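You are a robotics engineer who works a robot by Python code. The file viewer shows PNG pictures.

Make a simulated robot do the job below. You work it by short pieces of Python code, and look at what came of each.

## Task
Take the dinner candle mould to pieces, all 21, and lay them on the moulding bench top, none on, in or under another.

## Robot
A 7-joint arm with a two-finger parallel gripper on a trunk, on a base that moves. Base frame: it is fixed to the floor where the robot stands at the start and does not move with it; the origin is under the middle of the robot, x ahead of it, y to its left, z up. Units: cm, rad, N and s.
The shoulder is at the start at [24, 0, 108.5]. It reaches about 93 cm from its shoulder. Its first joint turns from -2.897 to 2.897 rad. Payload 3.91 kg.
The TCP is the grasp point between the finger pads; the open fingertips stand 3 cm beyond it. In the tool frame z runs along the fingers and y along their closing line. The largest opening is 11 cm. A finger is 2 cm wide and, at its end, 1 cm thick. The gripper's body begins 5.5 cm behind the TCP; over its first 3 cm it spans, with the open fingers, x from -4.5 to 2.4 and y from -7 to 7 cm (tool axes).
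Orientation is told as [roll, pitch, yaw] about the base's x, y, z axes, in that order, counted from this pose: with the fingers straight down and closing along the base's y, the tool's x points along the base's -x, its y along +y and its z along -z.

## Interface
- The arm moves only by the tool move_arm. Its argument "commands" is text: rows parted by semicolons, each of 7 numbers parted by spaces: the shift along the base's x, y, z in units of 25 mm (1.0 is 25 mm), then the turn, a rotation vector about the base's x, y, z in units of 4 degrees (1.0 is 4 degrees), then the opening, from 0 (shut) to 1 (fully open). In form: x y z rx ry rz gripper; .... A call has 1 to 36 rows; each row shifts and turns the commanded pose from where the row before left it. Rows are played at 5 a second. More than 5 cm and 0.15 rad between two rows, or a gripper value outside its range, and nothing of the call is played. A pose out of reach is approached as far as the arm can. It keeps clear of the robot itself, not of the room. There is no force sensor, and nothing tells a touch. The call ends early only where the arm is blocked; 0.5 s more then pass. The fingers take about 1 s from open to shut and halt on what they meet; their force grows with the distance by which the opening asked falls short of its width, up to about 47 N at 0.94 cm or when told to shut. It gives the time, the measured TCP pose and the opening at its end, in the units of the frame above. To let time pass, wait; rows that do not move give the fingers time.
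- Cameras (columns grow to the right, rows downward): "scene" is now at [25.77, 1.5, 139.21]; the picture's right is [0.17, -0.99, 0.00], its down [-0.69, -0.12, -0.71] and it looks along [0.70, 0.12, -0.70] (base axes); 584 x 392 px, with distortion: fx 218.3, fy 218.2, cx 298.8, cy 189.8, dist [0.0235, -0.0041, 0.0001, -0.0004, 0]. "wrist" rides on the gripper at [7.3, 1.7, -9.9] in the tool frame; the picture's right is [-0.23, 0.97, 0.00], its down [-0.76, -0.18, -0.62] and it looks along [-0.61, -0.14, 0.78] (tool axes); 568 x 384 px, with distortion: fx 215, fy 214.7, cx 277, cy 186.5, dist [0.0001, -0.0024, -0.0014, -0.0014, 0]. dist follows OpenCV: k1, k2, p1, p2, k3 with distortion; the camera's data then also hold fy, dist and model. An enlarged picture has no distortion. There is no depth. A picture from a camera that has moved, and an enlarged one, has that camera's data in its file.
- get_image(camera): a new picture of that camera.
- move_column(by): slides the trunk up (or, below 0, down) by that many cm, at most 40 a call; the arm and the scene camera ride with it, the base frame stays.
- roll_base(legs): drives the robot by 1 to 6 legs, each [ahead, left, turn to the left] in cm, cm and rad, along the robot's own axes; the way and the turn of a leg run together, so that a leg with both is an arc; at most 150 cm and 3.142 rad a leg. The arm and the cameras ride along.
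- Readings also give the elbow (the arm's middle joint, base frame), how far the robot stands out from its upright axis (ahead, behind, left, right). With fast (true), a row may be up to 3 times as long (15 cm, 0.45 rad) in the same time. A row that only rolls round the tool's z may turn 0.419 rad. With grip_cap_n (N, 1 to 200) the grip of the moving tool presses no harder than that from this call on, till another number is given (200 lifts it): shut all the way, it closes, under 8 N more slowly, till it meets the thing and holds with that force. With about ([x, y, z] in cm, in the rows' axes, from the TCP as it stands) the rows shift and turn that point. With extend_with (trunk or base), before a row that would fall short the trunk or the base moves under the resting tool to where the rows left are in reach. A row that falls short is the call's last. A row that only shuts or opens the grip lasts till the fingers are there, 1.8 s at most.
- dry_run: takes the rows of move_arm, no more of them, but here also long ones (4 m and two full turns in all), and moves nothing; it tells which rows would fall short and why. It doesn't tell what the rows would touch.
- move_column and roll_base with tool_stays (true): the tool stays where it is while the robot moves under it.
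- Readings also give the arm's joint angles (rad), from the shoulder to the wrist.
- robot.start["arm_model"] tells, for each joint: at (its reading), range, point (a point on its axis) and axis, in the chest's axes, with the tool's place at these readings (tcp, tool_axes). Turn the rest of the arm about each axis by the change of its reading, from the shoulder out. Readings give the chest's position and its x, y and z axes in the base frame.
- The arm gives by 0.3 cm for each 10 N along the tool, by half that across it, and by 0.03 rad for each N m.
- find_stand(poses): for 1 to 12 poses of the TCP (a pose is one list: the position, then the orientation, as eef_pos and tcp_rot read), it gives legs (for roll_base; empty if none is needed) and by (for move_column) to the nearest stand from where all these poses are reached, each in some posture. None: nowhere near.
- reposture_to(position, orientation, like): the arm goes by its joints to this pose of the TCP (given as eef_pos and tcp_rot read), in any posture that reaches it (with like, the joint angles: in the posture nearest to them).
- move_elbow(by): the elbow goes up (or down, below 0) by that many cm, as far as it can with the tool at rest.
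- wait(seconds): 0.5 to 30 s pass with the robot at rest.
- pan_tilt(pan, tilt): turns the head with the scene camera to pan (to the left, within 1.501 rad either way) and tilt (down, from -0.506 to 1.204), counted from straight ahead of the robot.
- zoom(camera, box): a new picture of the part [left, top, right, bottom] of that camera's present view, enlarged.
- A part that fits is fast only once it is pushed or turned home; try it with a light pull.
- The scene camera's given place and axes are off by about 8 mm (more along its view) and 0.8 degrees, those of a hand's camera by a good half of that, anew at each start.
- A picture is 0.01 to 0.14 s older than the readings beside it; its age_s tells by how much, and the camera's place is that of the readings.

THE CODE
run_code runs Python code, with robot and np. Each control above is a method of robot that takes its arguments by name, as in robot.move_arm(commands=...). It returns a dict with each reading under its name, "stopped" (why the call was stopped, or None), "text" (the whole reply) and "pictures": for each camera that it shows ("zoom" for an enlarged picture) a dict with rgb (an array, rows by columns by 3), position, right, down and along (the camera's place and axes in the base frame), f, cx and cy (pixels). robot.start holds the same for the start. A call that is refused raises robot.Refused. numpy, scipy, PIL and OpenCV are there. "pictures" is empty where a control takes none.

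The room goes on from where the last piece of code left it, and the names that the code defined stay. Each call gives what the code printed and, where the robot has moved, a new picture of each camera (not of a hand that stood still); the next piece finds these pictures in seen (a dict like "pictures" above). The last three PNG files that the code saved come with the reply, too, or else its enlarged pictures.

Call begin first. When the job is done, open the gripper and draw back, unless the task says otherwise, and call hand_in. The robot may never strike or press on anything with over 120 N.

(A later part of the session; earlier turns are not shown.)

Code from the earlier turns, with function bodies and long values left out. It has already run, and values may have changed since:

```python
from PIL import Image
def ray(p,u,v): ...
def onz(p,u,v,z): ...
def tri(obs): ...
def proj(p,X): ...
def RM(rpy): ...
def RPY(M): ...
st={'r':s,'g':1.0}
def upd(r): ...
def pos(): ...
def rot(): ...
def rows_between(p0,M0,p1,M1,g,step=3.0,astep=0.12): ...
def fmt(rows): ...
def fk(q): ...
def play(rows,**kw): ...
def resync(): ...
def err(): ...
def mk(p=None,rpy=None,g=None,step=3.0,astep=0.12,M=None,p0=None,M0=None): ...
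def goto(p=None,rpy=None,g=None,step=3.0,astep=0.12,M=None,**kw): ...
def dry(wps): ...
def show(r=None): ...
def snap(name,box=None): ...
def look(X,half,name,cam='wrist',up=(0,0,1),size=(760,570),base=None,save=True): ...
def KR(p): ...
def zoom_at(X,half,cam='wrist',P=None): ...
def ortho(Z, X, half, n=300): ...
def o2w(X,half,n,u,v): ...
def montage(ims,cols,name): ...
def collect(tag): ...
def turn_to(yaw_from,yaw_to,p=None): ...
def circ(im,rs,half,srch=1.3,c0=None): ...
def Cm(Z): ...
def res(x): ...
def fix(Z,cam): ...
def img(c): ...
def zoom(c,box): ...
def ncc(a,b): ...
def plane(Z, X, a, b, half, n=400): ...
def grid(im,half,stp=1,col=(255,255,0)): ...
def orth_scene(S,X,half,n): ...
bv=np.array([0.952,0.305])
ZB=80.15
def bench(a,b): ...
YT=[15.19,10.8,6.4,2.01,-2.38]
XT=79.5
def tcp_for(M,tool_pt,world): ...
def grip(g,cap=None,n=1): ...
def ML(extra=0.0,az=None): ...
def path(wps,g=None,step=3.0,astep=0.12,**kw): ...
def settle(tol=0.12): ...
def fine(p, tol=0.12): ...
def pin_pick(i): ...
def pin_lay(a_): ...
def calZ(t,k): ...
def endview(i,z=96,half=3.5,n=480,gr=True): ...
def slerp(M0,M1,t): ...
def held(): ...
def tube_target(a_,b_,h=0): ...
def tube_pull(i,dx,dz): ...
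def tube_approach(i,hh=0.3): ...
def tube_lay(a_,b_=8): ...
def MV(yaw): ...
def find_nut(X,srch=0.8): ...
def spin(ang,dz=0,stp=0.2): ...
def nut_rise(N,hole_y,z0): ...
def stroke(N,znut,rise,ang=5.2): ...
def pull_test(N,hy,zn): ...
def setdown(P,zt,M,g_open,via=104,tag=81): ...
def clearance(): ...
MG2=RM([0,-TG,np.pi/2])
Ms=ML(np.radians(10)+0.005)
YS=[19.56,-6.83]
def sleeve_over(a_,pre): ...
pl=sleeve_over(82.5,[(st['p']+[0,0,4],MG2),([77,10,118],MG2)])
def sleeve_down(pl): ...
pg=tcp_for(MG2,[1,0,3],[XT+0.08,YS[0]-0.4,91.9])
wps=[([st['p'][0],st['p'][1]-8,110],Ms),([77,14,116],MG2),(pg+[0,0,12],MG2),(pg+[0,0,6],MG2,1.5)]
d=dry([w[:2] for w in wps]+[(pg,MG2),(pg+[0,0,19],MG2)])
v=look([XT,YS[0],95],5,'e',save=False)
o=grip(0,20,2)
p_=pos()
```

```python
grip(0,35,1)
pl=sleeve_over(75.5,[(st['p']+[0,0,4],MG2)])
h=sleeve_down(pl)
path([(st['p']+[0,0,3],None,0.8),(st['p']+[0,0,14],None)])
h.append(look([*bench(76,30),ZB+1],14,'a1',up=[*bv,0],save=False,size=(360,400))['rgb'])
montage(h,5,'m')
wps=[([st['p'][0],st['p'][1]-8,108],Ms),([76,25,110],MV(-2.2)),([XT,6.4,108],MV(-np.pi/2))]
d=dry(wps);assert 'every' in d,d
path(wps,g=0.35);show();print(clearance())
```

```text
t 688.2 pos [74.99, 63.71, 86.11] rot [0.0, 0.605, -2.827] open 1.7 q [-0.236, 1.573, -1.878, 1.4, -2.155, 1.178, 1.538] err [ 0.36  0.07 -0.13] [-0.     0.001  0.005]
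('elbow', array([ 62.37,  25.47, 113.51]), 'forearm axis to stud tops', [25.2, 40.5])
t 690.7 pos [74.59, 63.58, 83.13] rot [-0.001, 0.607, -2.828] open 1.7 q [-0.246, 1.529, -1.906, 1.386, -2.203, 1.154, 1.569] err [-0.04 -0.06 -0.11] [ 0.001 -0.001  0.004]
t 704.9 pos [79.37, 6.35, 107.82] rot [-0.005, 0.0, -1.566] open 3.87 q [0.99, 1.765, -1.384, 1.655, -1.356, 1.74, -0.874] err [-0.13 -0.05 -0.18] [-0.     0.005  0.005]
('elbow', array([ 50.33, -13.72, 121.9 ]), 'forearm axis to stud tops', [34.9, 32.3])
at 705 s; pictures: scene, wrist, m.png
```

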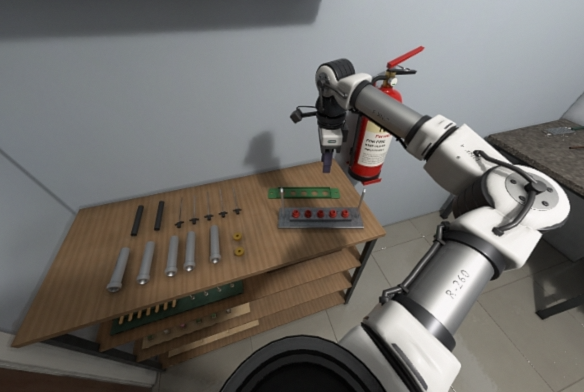

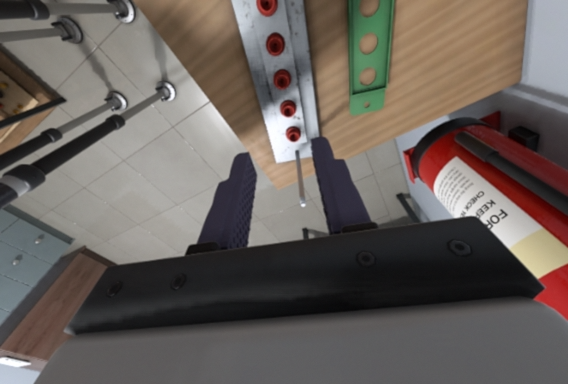

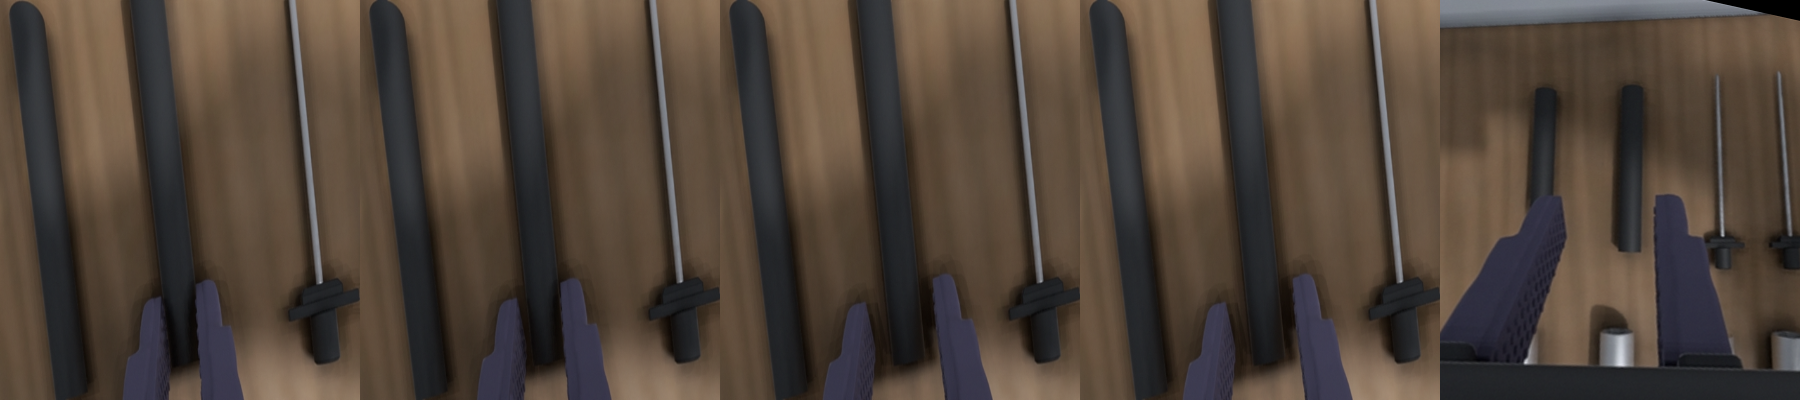

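```python
st['p']=st['p']+0.5*(pos()-st['p'])
goto([XT,6.4,96],step=2);Za=zoom_at([XT,6.4,83],3.5)
goto([XT,6.4,88],step=1.2);show();print(clearance());Zb=zoom_at([XT,6.4,83],3.5)
ims=[]
for zz in (83.6,82.5):
    ims+=[grid(ortho(Z,[XT,6.4,zz],2,400),2,0.5) for Z in (Za,Zb)]
montage(ims,4,'m')
look([XT,6.4,83],3.5,'a1')
look([XT,8,92],17,'a2',cam='scene')
```

```text
t 708.4 pos [79.39, 6.08, 87.99] rot [-0.004, -0.001, -1.569] open 3.87 q [1.007, 1.524, -1.674, 1.719, -1.63, 1.478, -0.857] err [-0.11 -0.32 -0.01] [-0.001  0.004  0.002]
('elbow', array([ 50.3 , -14.91, 112.27]), 'forearm axis to stud tops', [18.4, 16.9])
at 708 s; pictures: scene, wrist, m.png, a1.png, a2.png
```

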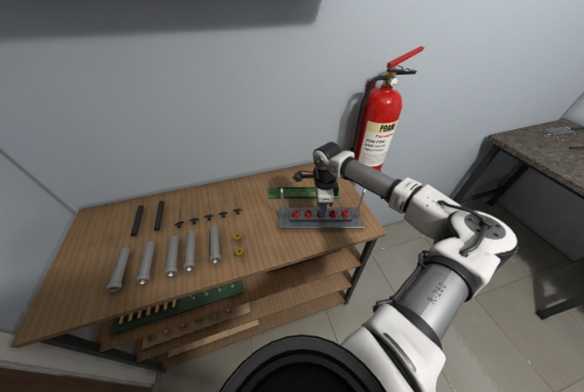

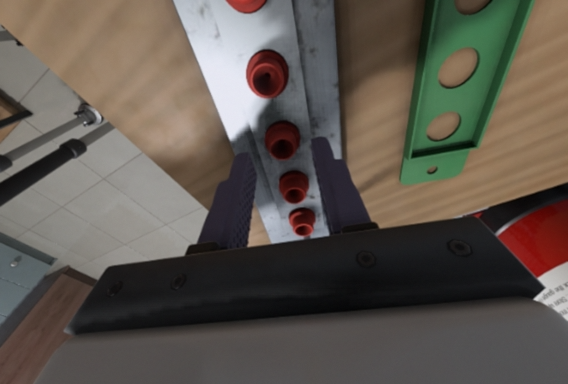

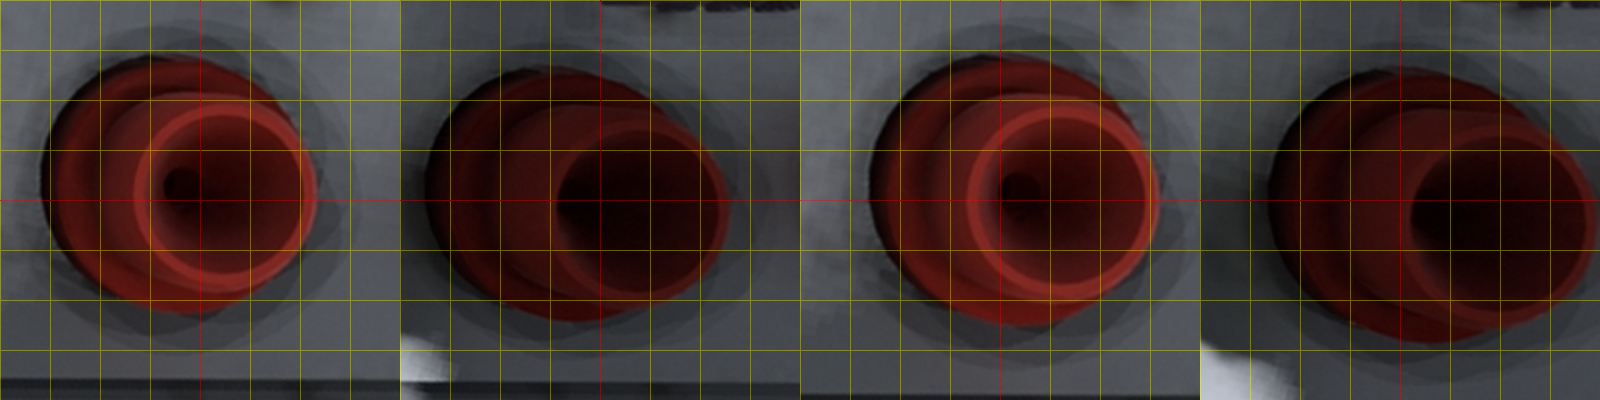

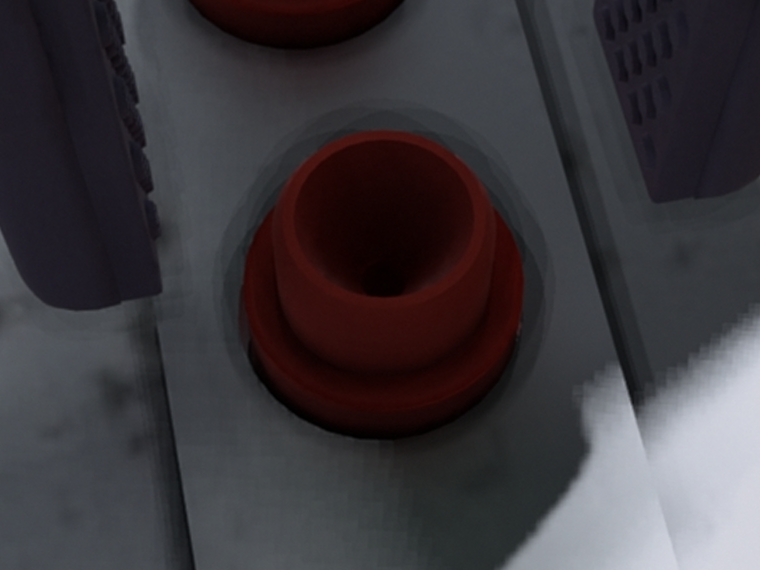

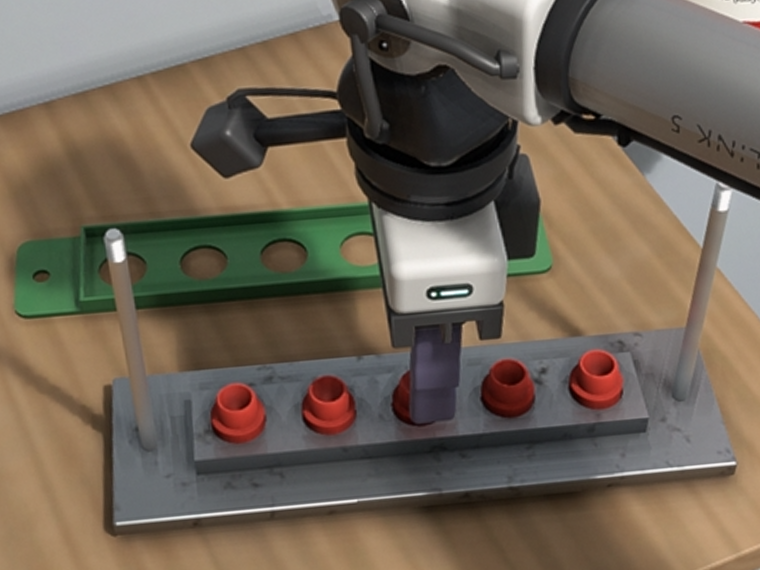

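```python
st['p']=st['p']+0.6*(pos()-st['p'])
goto([XT,6.4,86.25],step=0.5,g=0.3);show()
a=look([XT,6.4,83.5],3.5,'a1',save=False,size=(480,400))['rgb']
print(grip(0,30,2));show()
goto(st['p']+[0,0,0.6],step=0.15);show()
b=look([XT,6.4,83.5],3.5,'a1',save=False,size=(480,400))['rgb']
c=look([XT+1.3,6.4,83.5],8,'a1',cam='scene',save=False,size=(480,400))['rgb']
montage([a,b,c],3,'m')
```

```text
t 709.6 pos [79.5, 6.27, 86.35] rot [-0.004, -0.001, -1.569] open 3.29 q [1.0, 1.504, -1.698, 1.71, -1.653, 1.457, -0.853] err [-0.   -0.13  0.1 ] [-0.001  0.004  0.002]
1.85
t 710.8 pos [79.53, 6.27, 86.32] rot [-0.004, -0.001, -1.569] open 1.85 q [0.998, 1.504, -1.698, 1.709, -1.653, 1.457, -0.853] err [ 0.03 -0.13  0.07] [-0.001  0.004  0.002]
t 711.9 pos [79.56, 6.46, 86.85] rot [-0.004, -0.007, -1.571] open 1.85 q [0.995, 1.511, -1.695, 1.712, -1.649, 1.464, -0.846] err [0.06 0.06 0.  ] [-0.007  0.004 -0.   ]
at 712 s; pictures: scene, wrist, m.png
```

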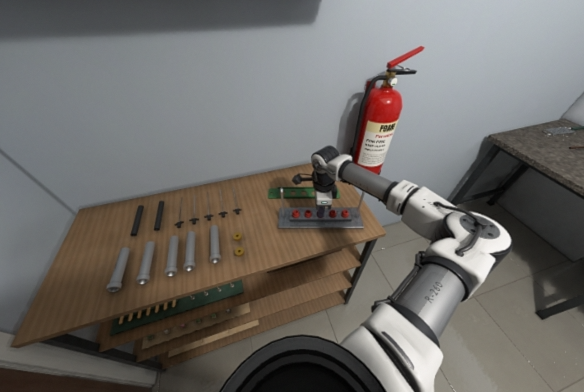

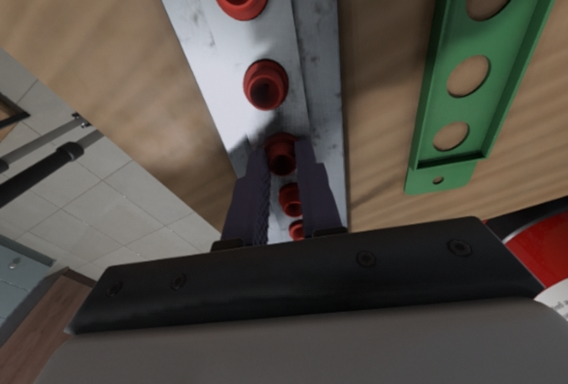

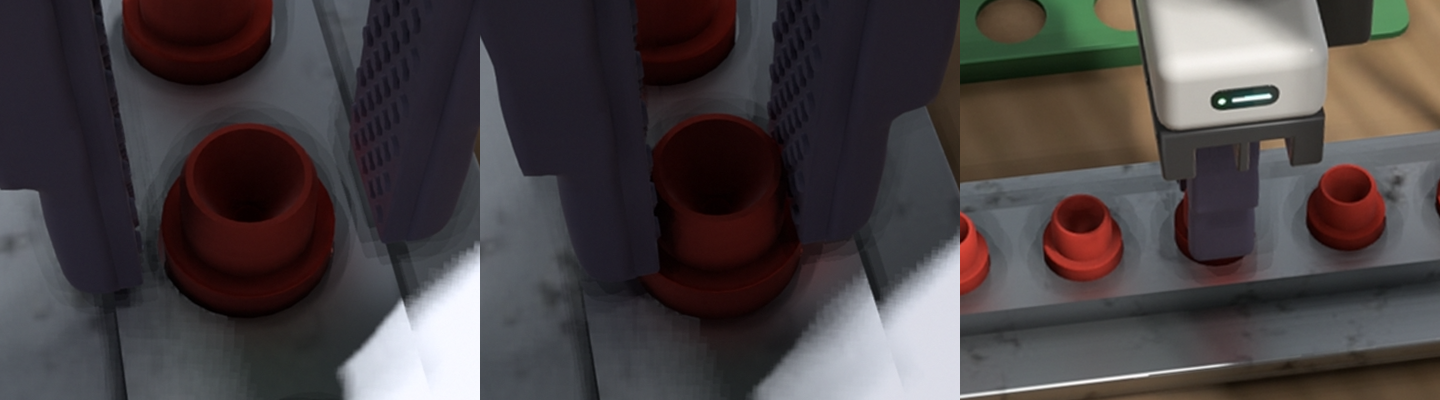

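```python
goto(st['p']+[0,0,1.5],step=0.25);show()
a=look([XT,6.4,84],3.5,'a1',save=False,size=(480,400))['rgb']
goto(st['p']+[0,0,3],step=0.6);show()
b=look([XT,6.4,85],4.5,'a1',save=False,size=(480,400))['rgb']
c=look([XT+1.3,6.4,85.5],6,'a1',cam='scene',save=False,size=(480,400))['rgb']
montage([a,b,c],3,'m')
```

```text
t 713.4 pos [79.48, 6.32, 88.37] rot [-0.003, 0.001, -1.569] open 1.85 q [1.004, 1.513, -1.658, 1.717, -1.641, 1.496, -0.852] err [-0.02 -0.08  0.02] [0.001 0.003 0.002]
t 714.7 pos [79.73, 6.29, 91.41] rot [-0.003, 0.001, -1.569] open 1.85 q [1.004, 1.552, -1.618, 1.723, -1.595, 1.531, -0.852] err [ 0.23 -0.11  0.06] [0.001 0.003 0.002]
at 715 s; pictures: scene, wrist, m.png
```

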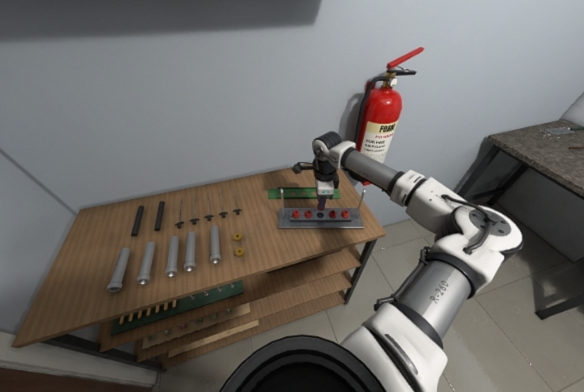

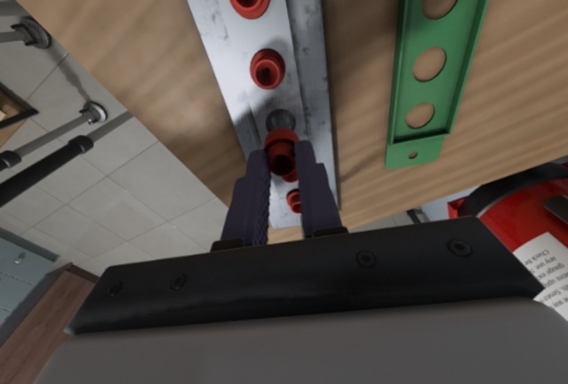

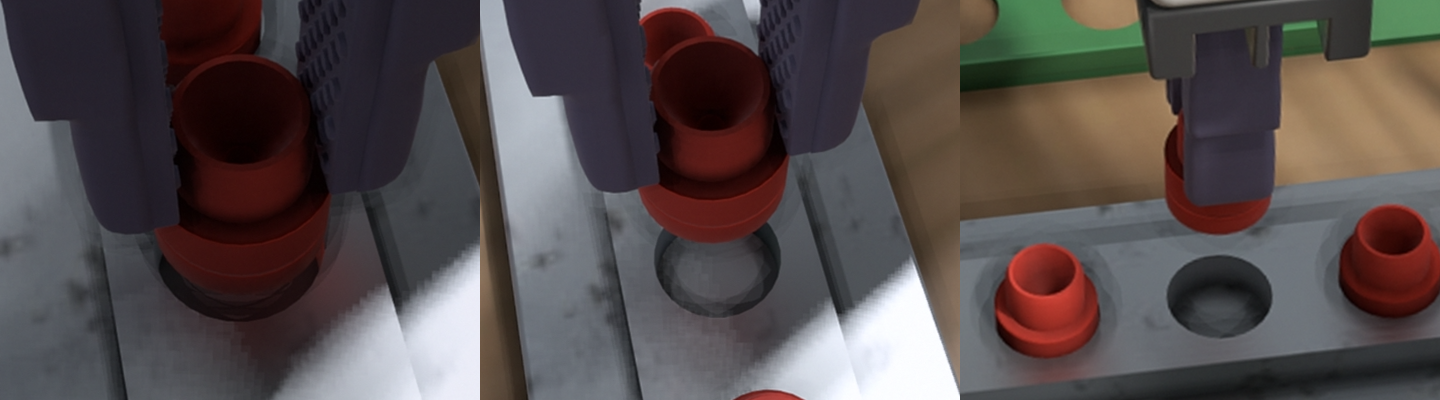

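```python
p=pos();v=look([p[0],p[1],p[2]-4],4,'e',save=False)
a=grid(plane(v['Z'],[p[0],p[1]+1.3,p[2]-4],[-1,0,0],[0,0,-1],2.5,500),2.5,0.5)
b=grid(plane(v['Z'],[XT,6.4+1.3,82],[-1,0,0],[0,0,-1],2.5,500),2.5,0.5)
c=grid(plane(v['Z'],[XT,6.4-1.3,82],[-1,0,0],[0,0,-1],2.5,500),2.5,0.5)
montage([a,b,c],3,'m')
```

```text
at 715 s; pictures: m.png
```

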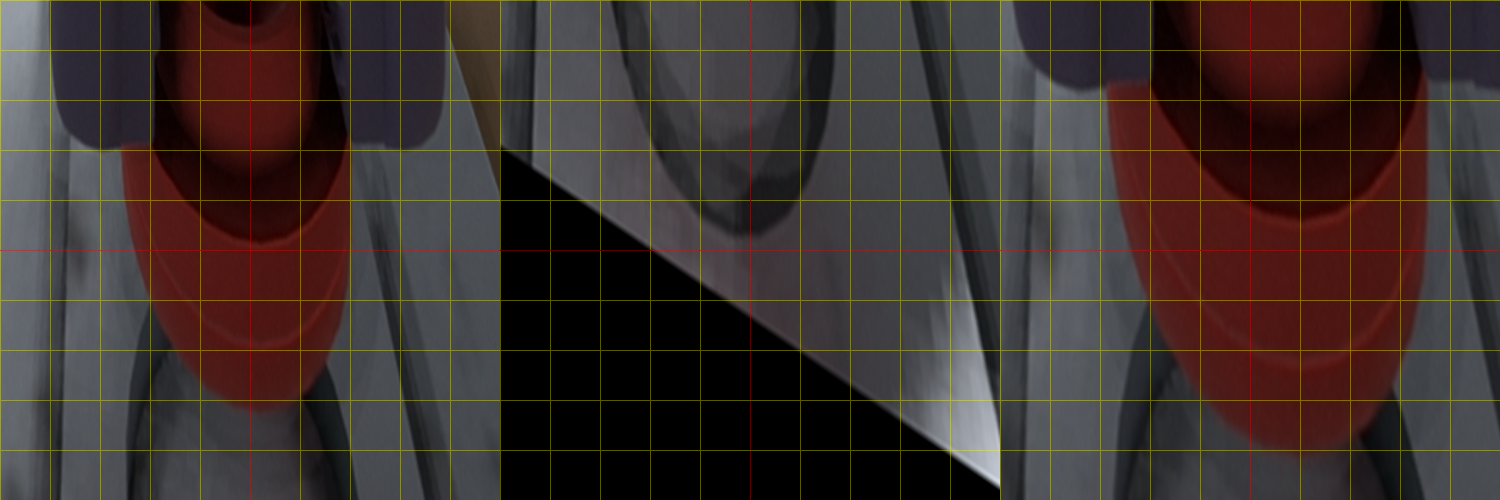

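```python
goto([XT,6.4,104],step=2)
P=bench(43,20);M=MV(-1.26)
path([([*P,104],M),([*P,88],M)],step=2.2);show();print(clearance())
st['p']=st['p']+0.6*(pos()-st['p'])
goto([*P,85.8],step=0.6);show();ims=[]
for zt in (85.4,85.1,84.8):
    goto([*P,zt],step=0.15);show()
    ims.append(look([*P,81],3.5,'a1',save=False,size=(400,400))['rgb'])
    ims.append(look([P[0]+1.3,P[1],81],5,'a1',cam='scene',save=False,size=(400,400))['rgb'])
montage(ims[::2]+ims[1::2],3,'m')
```

```text
t 721.1 pos [78.72, 30.82, 88.01] rot [-0.002, 0.0, -1.26] open 1.85 q [0.503, 1.539, -1.689, 1.658, -1.611, 1.454, -0.723] err [-0.01 -0.02  0.01] [-0.001  0.002  0.   ]
('elbow', array([ 61.48,  -0.51, 112.95]), 'forearm axis to stud tops', [14.9, 25.0])
t 722.2 pos [78.64, 30.93, 85.93] rot [-0.002, 0.0, -1.26] open 1.85 q [0.497, 1.513, -1.719, 1.646, -1.637, 1.428, -0.724] err [-0.09  0.09  0.13] [-0.001  0.002  0.   ]
t 723.2 pos [78.65, 30.94, 85.48] rot [-0.002, 0.0, -1.26] open 1.85 q [0.496, 1.506, -1.726, 1.642, -1.644, 1.421, -0.724] err [-0.08  0.1   0.08] [-0.001  0.002  0.   ]
t 723.9 pos [78.75, 30.79, 85.19] rot [-0.002, 0.002, -1.26] open 1.85 q [0.496, 1.503, -1.73, 1.641, -1.646, 1.417, -0.726] err [ 0.03 -0.05  0.09] [0.001 0.003 0.   ]
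t 724.4 pos [78.86, 30.83, 85.08] rot [-0.002, 0.002, -1.26] open 1.85 q [0.497, 1.501, -1.731, 1.639, -1.649, 1.415, -0.728] err [ 0.14 -0.01  0.28] [0.001 0.003 0.   ]
at 724 s; pictures: scene, wrist, m.png
```

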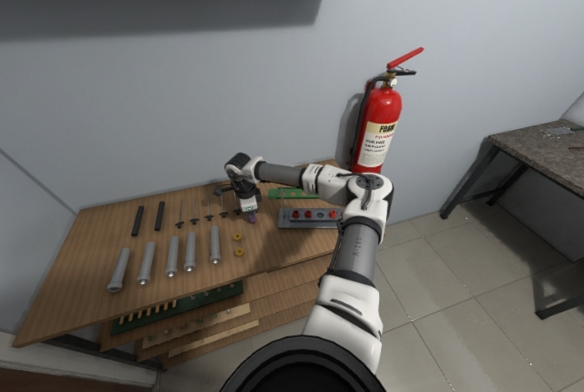

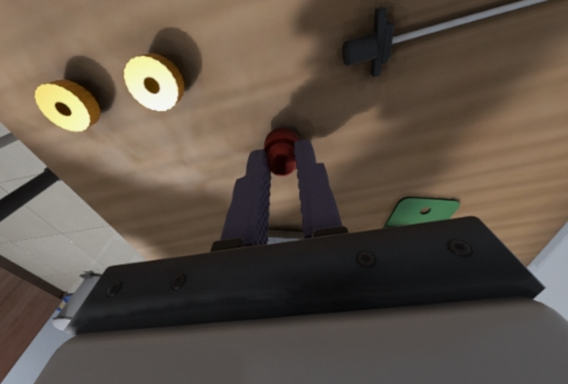

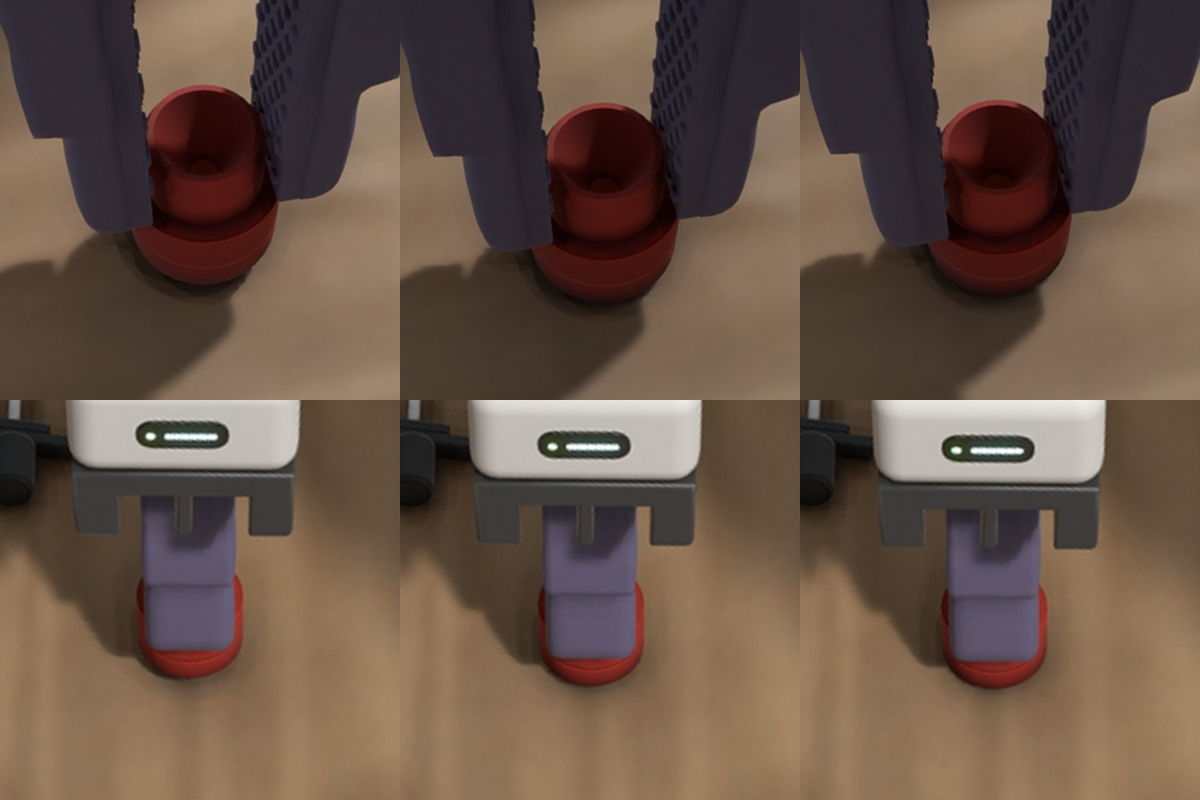

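```python
grip(0.28,n=3);a=look([*P,81],3.5,'a1',save=False,size=(400,320))['rgb']
path([(st['p']+[0,0,3],None,1),([*P,104],None)])
b=look([*P,81],8,'a1',save=False,size=(400,320))['rgb']
def plug_pick(i,yaw,stop=False):
    M=MV(yaw);wps=[([XT,YT[i],104],M),([XT,YT[i],89],M,1.8)]
    d=dry([w[:2] for w in wps]+[([XT,YT[i],86],M)]);assert 'every' in d,d
    path(wps[:1],g=0.3);st['p']=st['p']+0.5*(pos()-st['p']);path(wps[1:]);show();print(clearance())
    st['p']=st['p']+0.6*(pos()-st['p'])
    goto([XT,YT[i]+0.05,86.2],step=0.5);show()
    a=look([XT,YT[i],83.5],3.5,'a1',save=False,size=(400,320))['rgb']
    o=grip(0,30,2);assert 1.7<o<2.1,o
    zg=pos()[2]
    goto(st['p']+[0,0,2.2],step=0.25);show()
    b=look([XT,YT[i],84],3.5,'a1',save=False,size=(400,320))['rgb']
    goto([XT,YT[i],104],step=1.5);show();assert 1.7<st['r']['opening']<2.1
    return zg,[a,b]
zg,h=plug_pick(3,-np.pi/2)
montage([a,b]+h,4,'m');print(zg)
```

```text
t 732.7 pos [79.44, 1.91, 89.15] rot [-0.003, -0.003, -1.566] open 3.38 q [1.072, 1.567, -1.662, 1.695, -1.587, 1.485, -0.951] err [-0.06 -0.1   0.15] [-0.003  0.003  0.005]
('elbow', array([ 48.42, -16.  , 113.07]), 'forearm axis to stud tops', [22.3, 15.9])
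t 734.2 pos [79.58, 2.11, 86.21] rot [-0.003, -0.003, -1.566] open 3.38 q [1.061, 1.532, -1.702, 1.681, -1.623, 1.447, -0.949] err [0.08 0.05 0.01] [-0.003  0.003  0.005]
t 737.5 pos [79.7, 1.86, 88.34] rot [-0.003, -0.001, -1.566] open 1.85 q [1.068, 1.559, -1.676, 1.688, -1.595, 1.47, -0.955] err [ 0.2  -0.2  -0.06] [-0.001  0.003  0.005]
t 740.1 pos [79.6, 2.06, 103.9] rot [-0.003, -0.001, -1.566] open 1.85 q [1.065, 1.761, -1.463, 1.648, -1.37, 1.663, -0.972] err [ 0.1   0.05 -0.1 ] [-0.001  0.003  0.005]
86.22
at 740 s; pictures: scene, wrist, m.png
```

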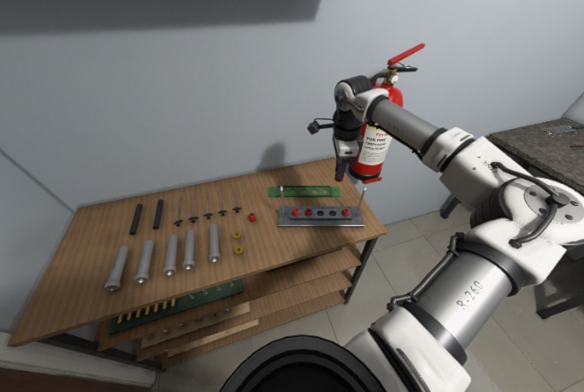

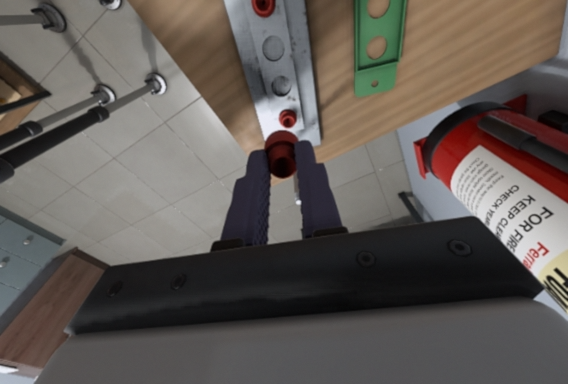

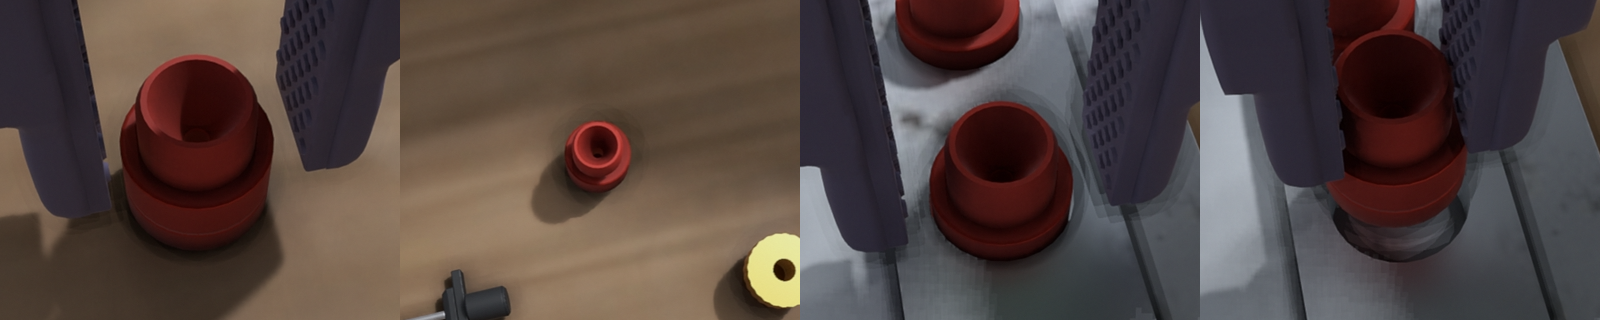

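```python
h=setdown(bench(43,14),zg-1.25,MV(-1.26),0.28,via=104)
path([([75,20,106],MV(-2.8)),([XT,YT[1],105],MV(-4.4))],astep=0.14)
zg,h2=plug_pick(1,-1.5*np.pi)
montage(h+h2,3,'m');print(zg)
```

```text
t 744.8 pos [73.2, 29.2, 87.37] rot [0.002, 0.0, -1.254] open 1.85 q [0.602, 1.6, -1.754, 1.885, -1.599, 1.386, -0.606] err [ 0.19  0.19 -0.1 ] [ 0.001 -0.002  0.006]
[59.62, -3.93, 114.59]
t 747.2 pos [73.01, 28.87, 84.87] rot [0.002, 0.002, -1.254] open 1.85 q [0.602, 1.573, -1.794, 1.878, -1.637, 1.356, -0.602] err [-0.   -0.14 -0.1 ] [ 0.003 -0.001  0.006]
t 759.5 pos [79.58, 10.8, 89.05] rot [-0.001, -0.002, 1.577] open 3.38 q [0.899, 1.728, -1.822, 1.749, -1.459, 1.297, 2.381] err [0.08 0.   0.05] [ 0.002 -0.001  0.006]
('elbow', array([ 52.92, -12.08, 119.03]), 'forearm axis to stud tops', [16.2, 20.9])
t 761.2 pos [79.49, 10.84, 86.19] rot [-0.001, -0.002, 1.575] open 3.38 q [0.887, 1.689, -1.864, 1.735, -1.499, 1.26, 2.388] err [-0.01 -0.01 -0.01] [ 0.002 -0.001  0.004]
t 764.8 pos [79.57, 10.82, 88.32] rot [-0.003, -0.002, 1.575] open 1.86 q [0.897, 1.721, -1.833, 1.744, -1.466, 1.285, 2.379] err [ 0.07 -0.03 -0.08] [ 0.002 -0.003  0.004]
t 767.4 pos [79.59, 10.99, 103.96] rot [0.001, 0.001, 1.576] open 1.86 q [0.932, 1.909, -1.602, 1.709, -1.237, 1.497, 2.327] err [ 0.09  0.19 -0.04] [-0.001  0.001  0.005]
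86.21
at 767 s; pictures: scene, wrist, m.png
```

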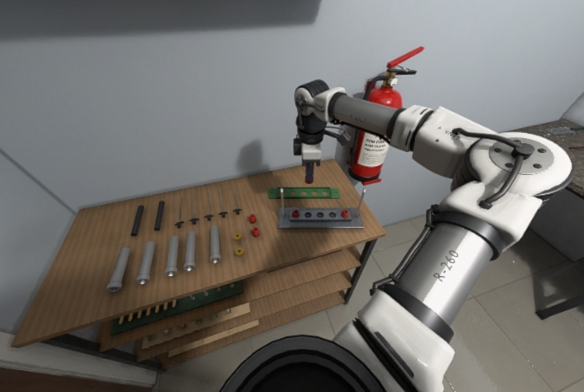

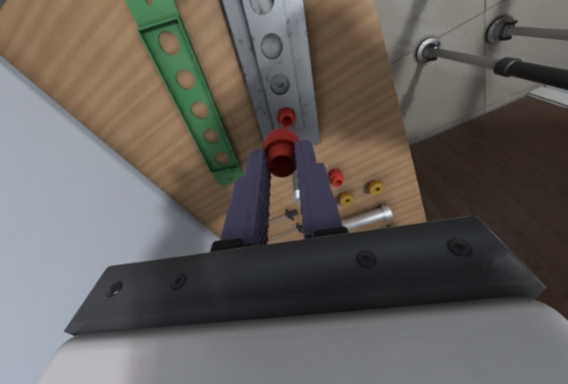

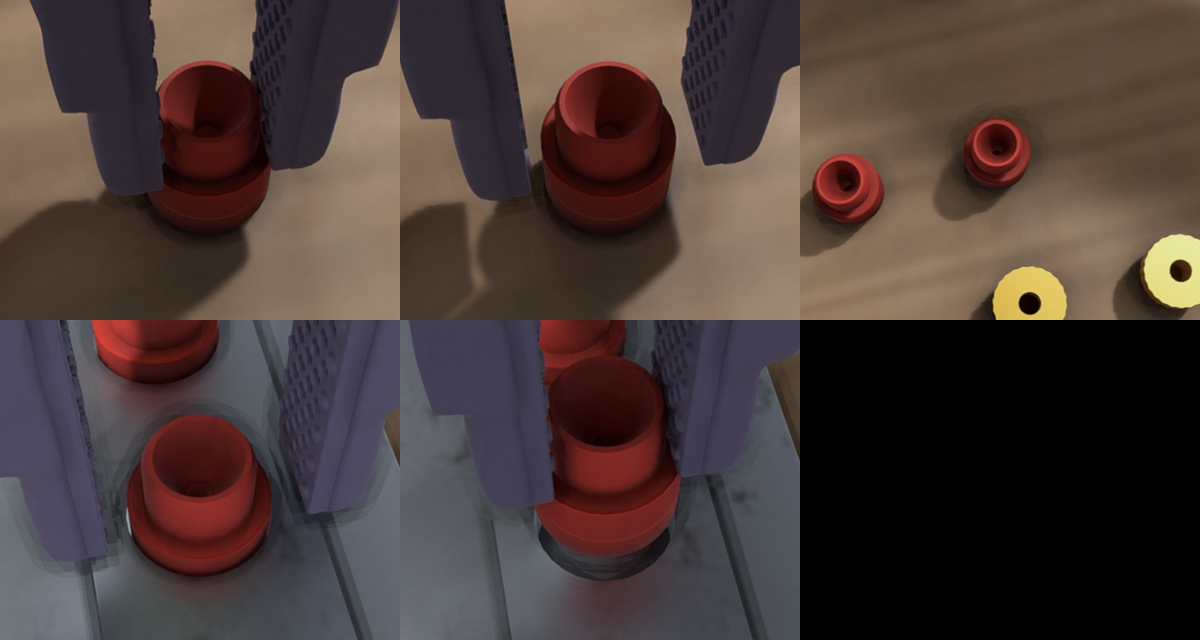

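```python
goto([76,14,105],M=MV(-3.8),astep=0.14)
h=setdown(bench(43,8),zg-1.25,MV(-2.83),0.28,via=104)
montage(h,3,'m')
M=MV(-1.5*np.pi)
path([([76,8,106],MV(-3.8)),([XT,YT[4],104],M)],astep=0.14,g=0.3);st['p']=st['p']+0.5*(pos()-st['p'])
goto([XT,YT[4],92],step=1.5);show();print(clearance())
look([XT+1.3,-5,95],12,'a2',cam='scene')
```

```text
t 773.2 pos [67.46, 27.18, 87.3] rot [-0.005, 0.004, -2.826] open 1.86 q [0.707, 1.609, -1.772, 2.096, -1.639, 1.372, 1.077] err [ 0.16  0.   -0.16] [ 0.006 -0.002  0.004]
[57.41, -6.89, 115.05]
t 775.7 pos [67.36, 27.18, 85.17] rot [-0.003, 0.006, -2.828] open 1.86 q [0.703, 1.595, -1.803, 2.094, -1.67, 1.353, 1.084] err [0.06 0.   0.21] [ 0.005 -0.005  0.002]
t 776.3 pos [67.28, 27.18, 84.91] rot [-0.003, 0.004, -2.828] open 1.86 q [0.702, 1.592, -1.808, 2.091, -1.674, 1.349, 1.084] err [-0.02  0.    0.1 ] [ 0.004 -0.003  0.002]
t 785.5 pos [79.52, -2.07, 92.08] rot [0.001, 0.002, 1.572] open 3.24 q [1.1, 1.754, -1.782, 1.651, -1.401, 1.351, 2.08] err [0.02 0.31 0.08] [-0.002  0.001  0.001]
('elbow', array([ 47.46, -16.32, 119.85]), 'forearm axis to stud tops', [27.2, 17.3])
at 785 s; pictures: scene, wrist, m.png, a2.png
```

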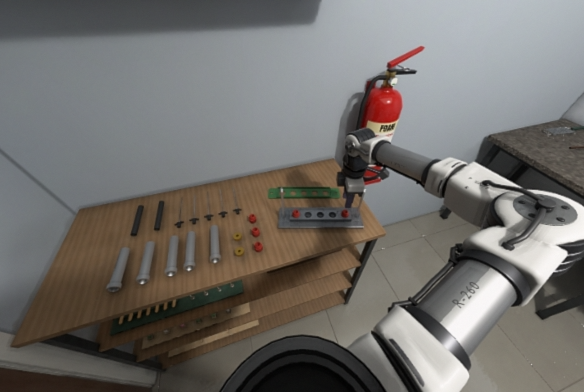

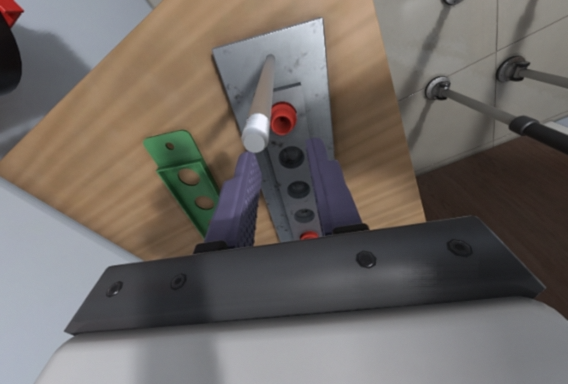

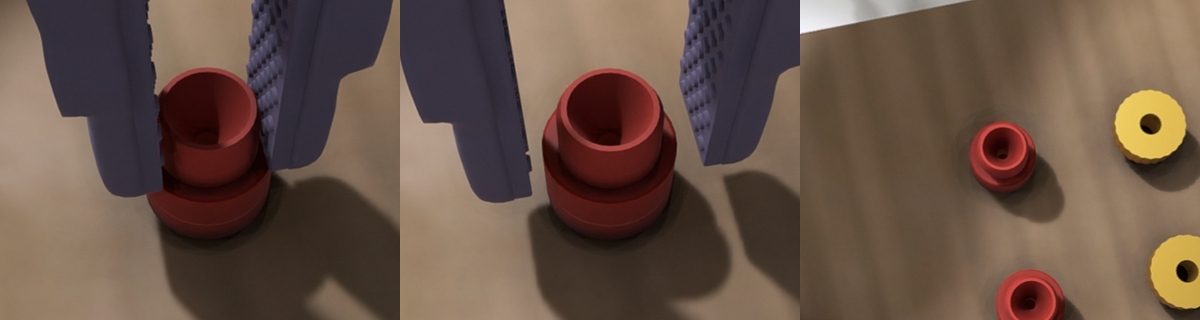

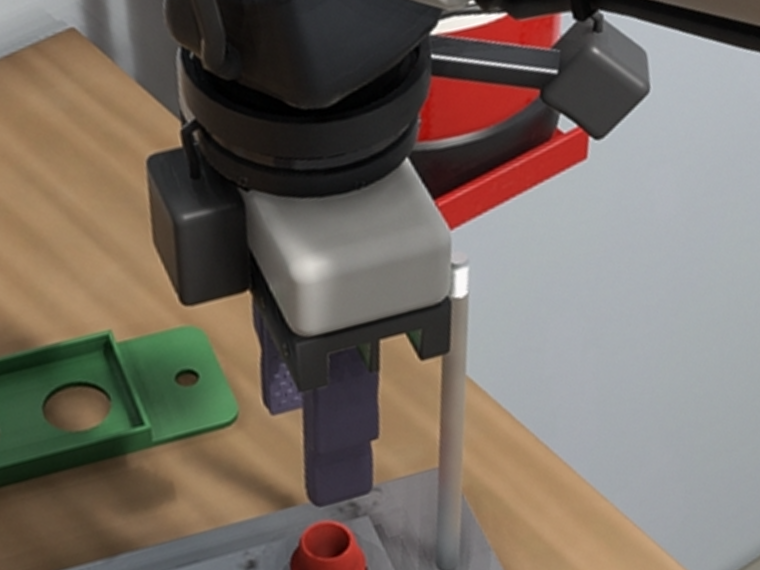

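```python
st['p']=st['p']+0.5*(pos()-st['p'])
goto([XT,YT[4]+0.1,88],step=0.6);show()
a=look([XT+1.3,-7,96],7,'a2',cam='scene',save=False,size=(500,400))['rgb']
e=pos()-st['p'];assert np.abs(e).max()<0.35,e
goto([XT,YT[4]+0.1,86.25],step=0.3);show()
b=look([XT+1.3,-7,96],7,'a2',cam='scene',save=False,size=(500,400))['rgb']
c=look([XT,YT[4],83.5],3.5,'a1',save=False,size=(500,400))['rgb']
montage([a,b,c],3,'m')
```

```text
t 787.3 pos [79.57, -2.25, 88.21] rot [0.001, 0.002, 1.572] open 3.24 q [1.093, 1.672, -1.824, 1.637, -1.485, 1.312, 2.087] err [0.07 0.03 0.21] [-0.002  0.001  0.001]
t 788.8 pos [79.58, -2.3, 86.36] rot [0.001, 0.002, 1.572] open 3.24 q [1.087, 1.649, -1.85, 1.63, -1.508, 1.29, 2.091] err [ 0.08 -0.02  0.11] [-0.002  0.001  0.001]
at 789 s; pictures: scene, wrist, m.png
```

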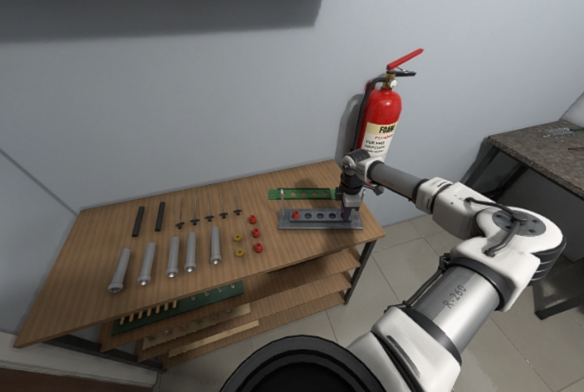

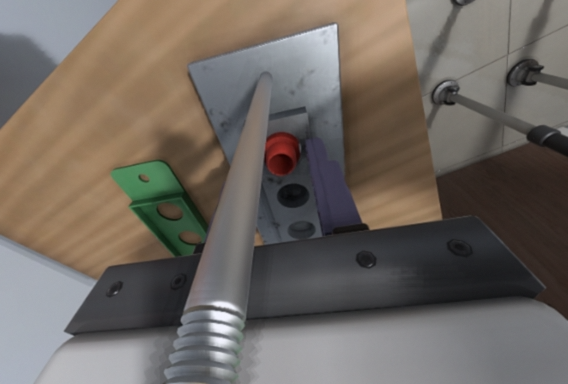

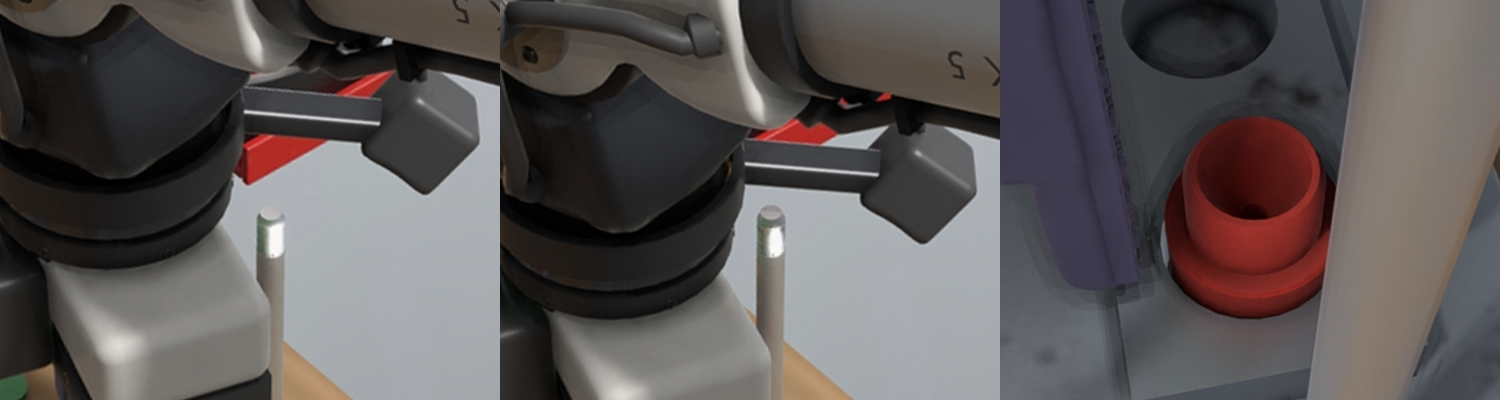

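```python
o=grip(0,30,2);assert 1.7<o<2.1,o
zg=pos()[2]
goto(st['p']+[0,0,2.2],step=0.25);show()
goto([XT,YT[4]+0.3,104],step=1.2);show();assert 1.7<st['r']['opening']<2.1
h=[held()[80:,:]]
goto([76,8,105],M=MV(-3.8),astep=0.14)
h+=setdown(bench(37,7),zg-1.27,MV(-2.83),0.28,via=104)
montage(h,4,'m')
```

```text
t 792.3 pos [79.59, -2.38, 88.5] rot [0.001, 0.002, 1.572] open 1.84 q [1.094, 1.679, -1.822, 1.639, -1.48, 1.314, 2.087] err [ 0.09 -0.1   0.05] [-0.002  0.001  0.001]
t 795.4 pos [79.48, -1.87, 103.89] rot [0.001, 0.002, 1.572] open 1.84 q [1.121, 1.883, -1.62, 1.623, -1.264, 1.51, 2.053] err [-0.02  0.21 -0.11] [-0.002  0.001  0.001]
t 801.0 pos [68.33, 20.97, 87.67] rot [-0.002, 0.002, -2.825] open 1.84 q [0.867, 1.609, -1.782, 2.119, -1.651, 1.368, 0.941] err [ 0.15 -0.19 -0.01] [ 0.003 -0.001  0.005]
[53.82, -11.79, 115.95]
t 803.2 pos [67.97, 21.28, 85.09] rot [-0.002, 0.002, -2.825] open 1.84 q [0.857, 1.578, -1.834, 2.11, -1.705, 1.339, 0.953] err [-0.21  0.12 -0.09] [ 0.003 -0.001  0.005]
at 806 s; pictures: scene, wrist, m.png
```

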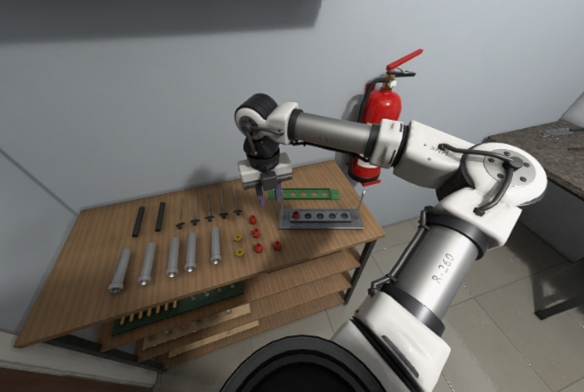

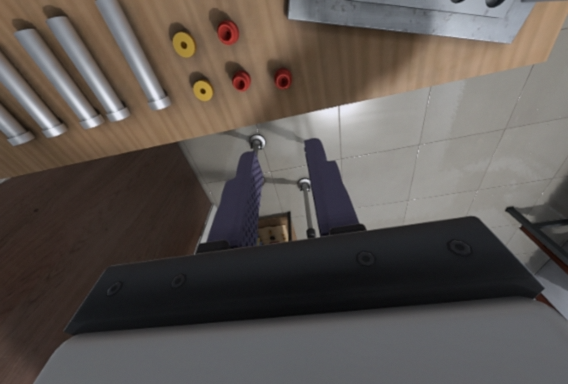

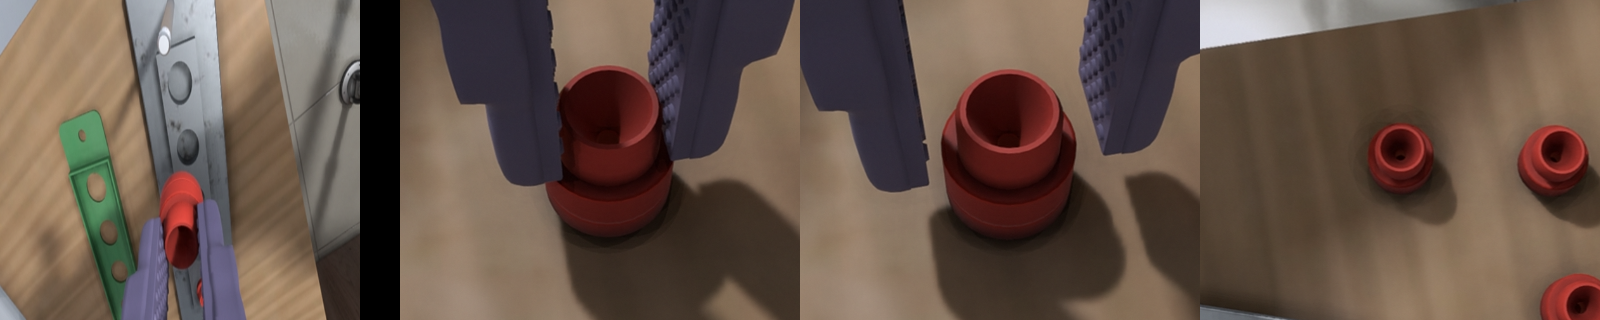

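```python
M=MV(-np.pi/2)
path([([XT,YT[0]-0.15,104],M)],astep=0.14,g=0.3);st['p']=st['p']+0.5*(pos()-st['p'])
goto([XT,YT[0]-0.15,92],step=1.5);show();print(clearance());st['p']=st['p']+0.5*(pos()-st['p'])
goto([XT,YT[0]-0.15,88],step=0.6);show()
a=look([XT+1.3,19,96],7,'a2',cam='scene',save=False,size=(500,400))['rgb']
e=pos()-st['p'];assert np.abs(e).max()<0.35,e
goto([XT,YT[0]-0.12,86.25],step=0.3);show()
b=look([XT+1.3,19,96],7,'a2',cam='scene',save=False,size=(500,400))['rgb']
c=look([XT,YT[0],83.5],3.5,'a1',save=False,size=(500,400))['rgb']
montage([a,b,c],3,'m')
```

```text
t 811.0 pos [79.47, 14.84, 92.02] rot [-0.005, 0.0, -1.568] open 3.3 q [0.853, 1.529, -1.6, 1.749, -1.614, 1.552, -0.679] err [-0.03 -0.2   0.02] [-0.     0.005  0.003]
('elbow', array([ 54.37, -11.07, 113.24]), 'forearm axis to stud tops', [17.2, 22.6])
t 812.6 pos [79.54, 15.25, 87.86] rot [-0.005, 0.0, -1.568] open 3.3 q [0.843, 1.482, -1.662, 1.735, -1.672, 1.497, -0.675] err [ 0.04  0.21 -0.14] [-0.     0.005  0.003]
t 814.1 pos [79.5, 15.07, 86.28] rot [-0.003, 0.0, -1.567] open 3.3 q [0.841, 1.463, -1.688, 1.726, -1.695, 1.475, -0.679] err [-0.   -0.    0.03] [-0.     0.003  0.004]
at 814 s; pictures: scene, wrist, m.png
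```

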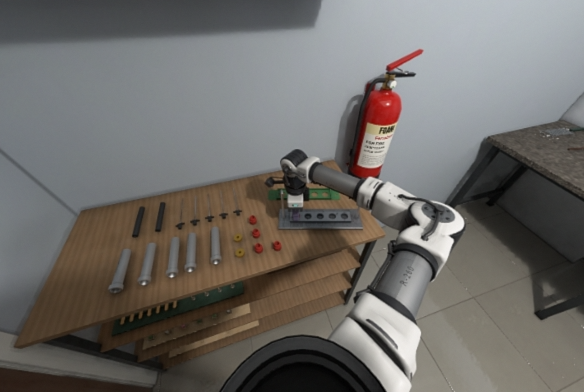

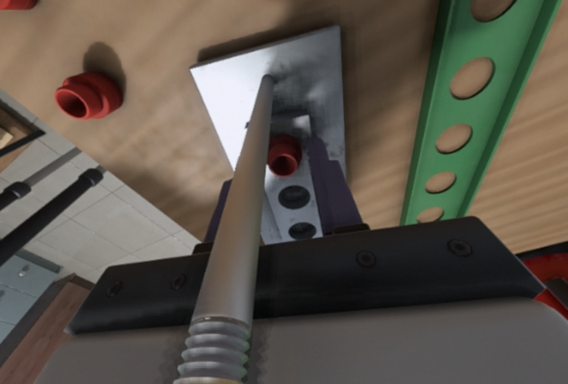

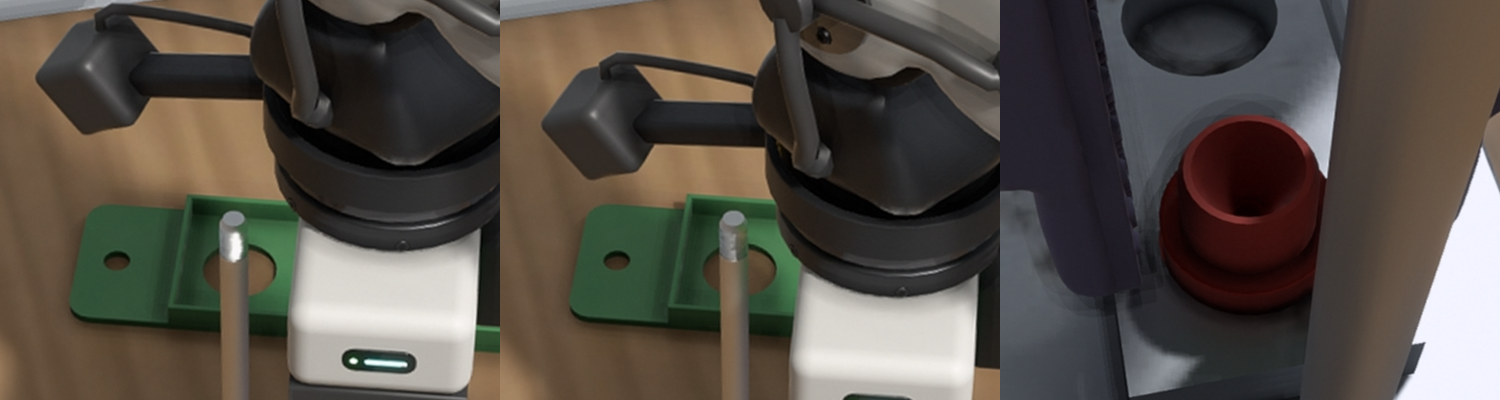

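```python
o=grip(0,30,2);assert 1.7<o<2.1,o
zg=pos()[2]
goto(st['p']+[0,0,2.2],step=0.25);show()
goto([XT,YT[0]-0.3,104],step=1.2);show();assert 1.7<st['r']['opening']<2.1
h=setdown(bench(30.5,6.3),zg-1.27,MV(0.1),0.28,via=104)
montage(h,3,'m')
```

```text
t 817.6 pos [79.36, 15.14, 88.38] rot [-0.003, 0.0, -1.567] open 1.84 q [0.848, 1.492, -1.658, 1.742, -1.663, 1.499, -0.674] err [-0.14  0.07 -0.07] [-0.     0.003  0.004]
t 820.6 pos [79.72, 15.0, 103.96] rot [-0.003, 0.0, -1.567] open 1.84 q [0.84, 1.686, -1.428, 1.71, -1.433, 1.696, -0.686] err [ 0.22  0.11 -0.04] [-0.     0.003  0.004]
t 825.4 pos [69.7, 14.67, 87.58] rot [0.0, 0.001, 0.105] open 1.84 q [1.025, 1.513, -1.717, 2.091, -1.693, 1.475, -2.169] err [ 0.2  -0.09  0.06] [-0.     0.001  0.005]
[49.59, -15.45, 112.28]
t 827.8 pos [69.52, 14.84, 84.89] rot [0.0, 0.001, 0.105] open 1.84 q [1.019, 1.485, -1.773, 2.082, -1.745, 1.44, -2.164] err [ 0.02  0.08 -0.13] [-0.     0.001  0.005]
at 831 s; pictures: scene, wrist, m.png
```

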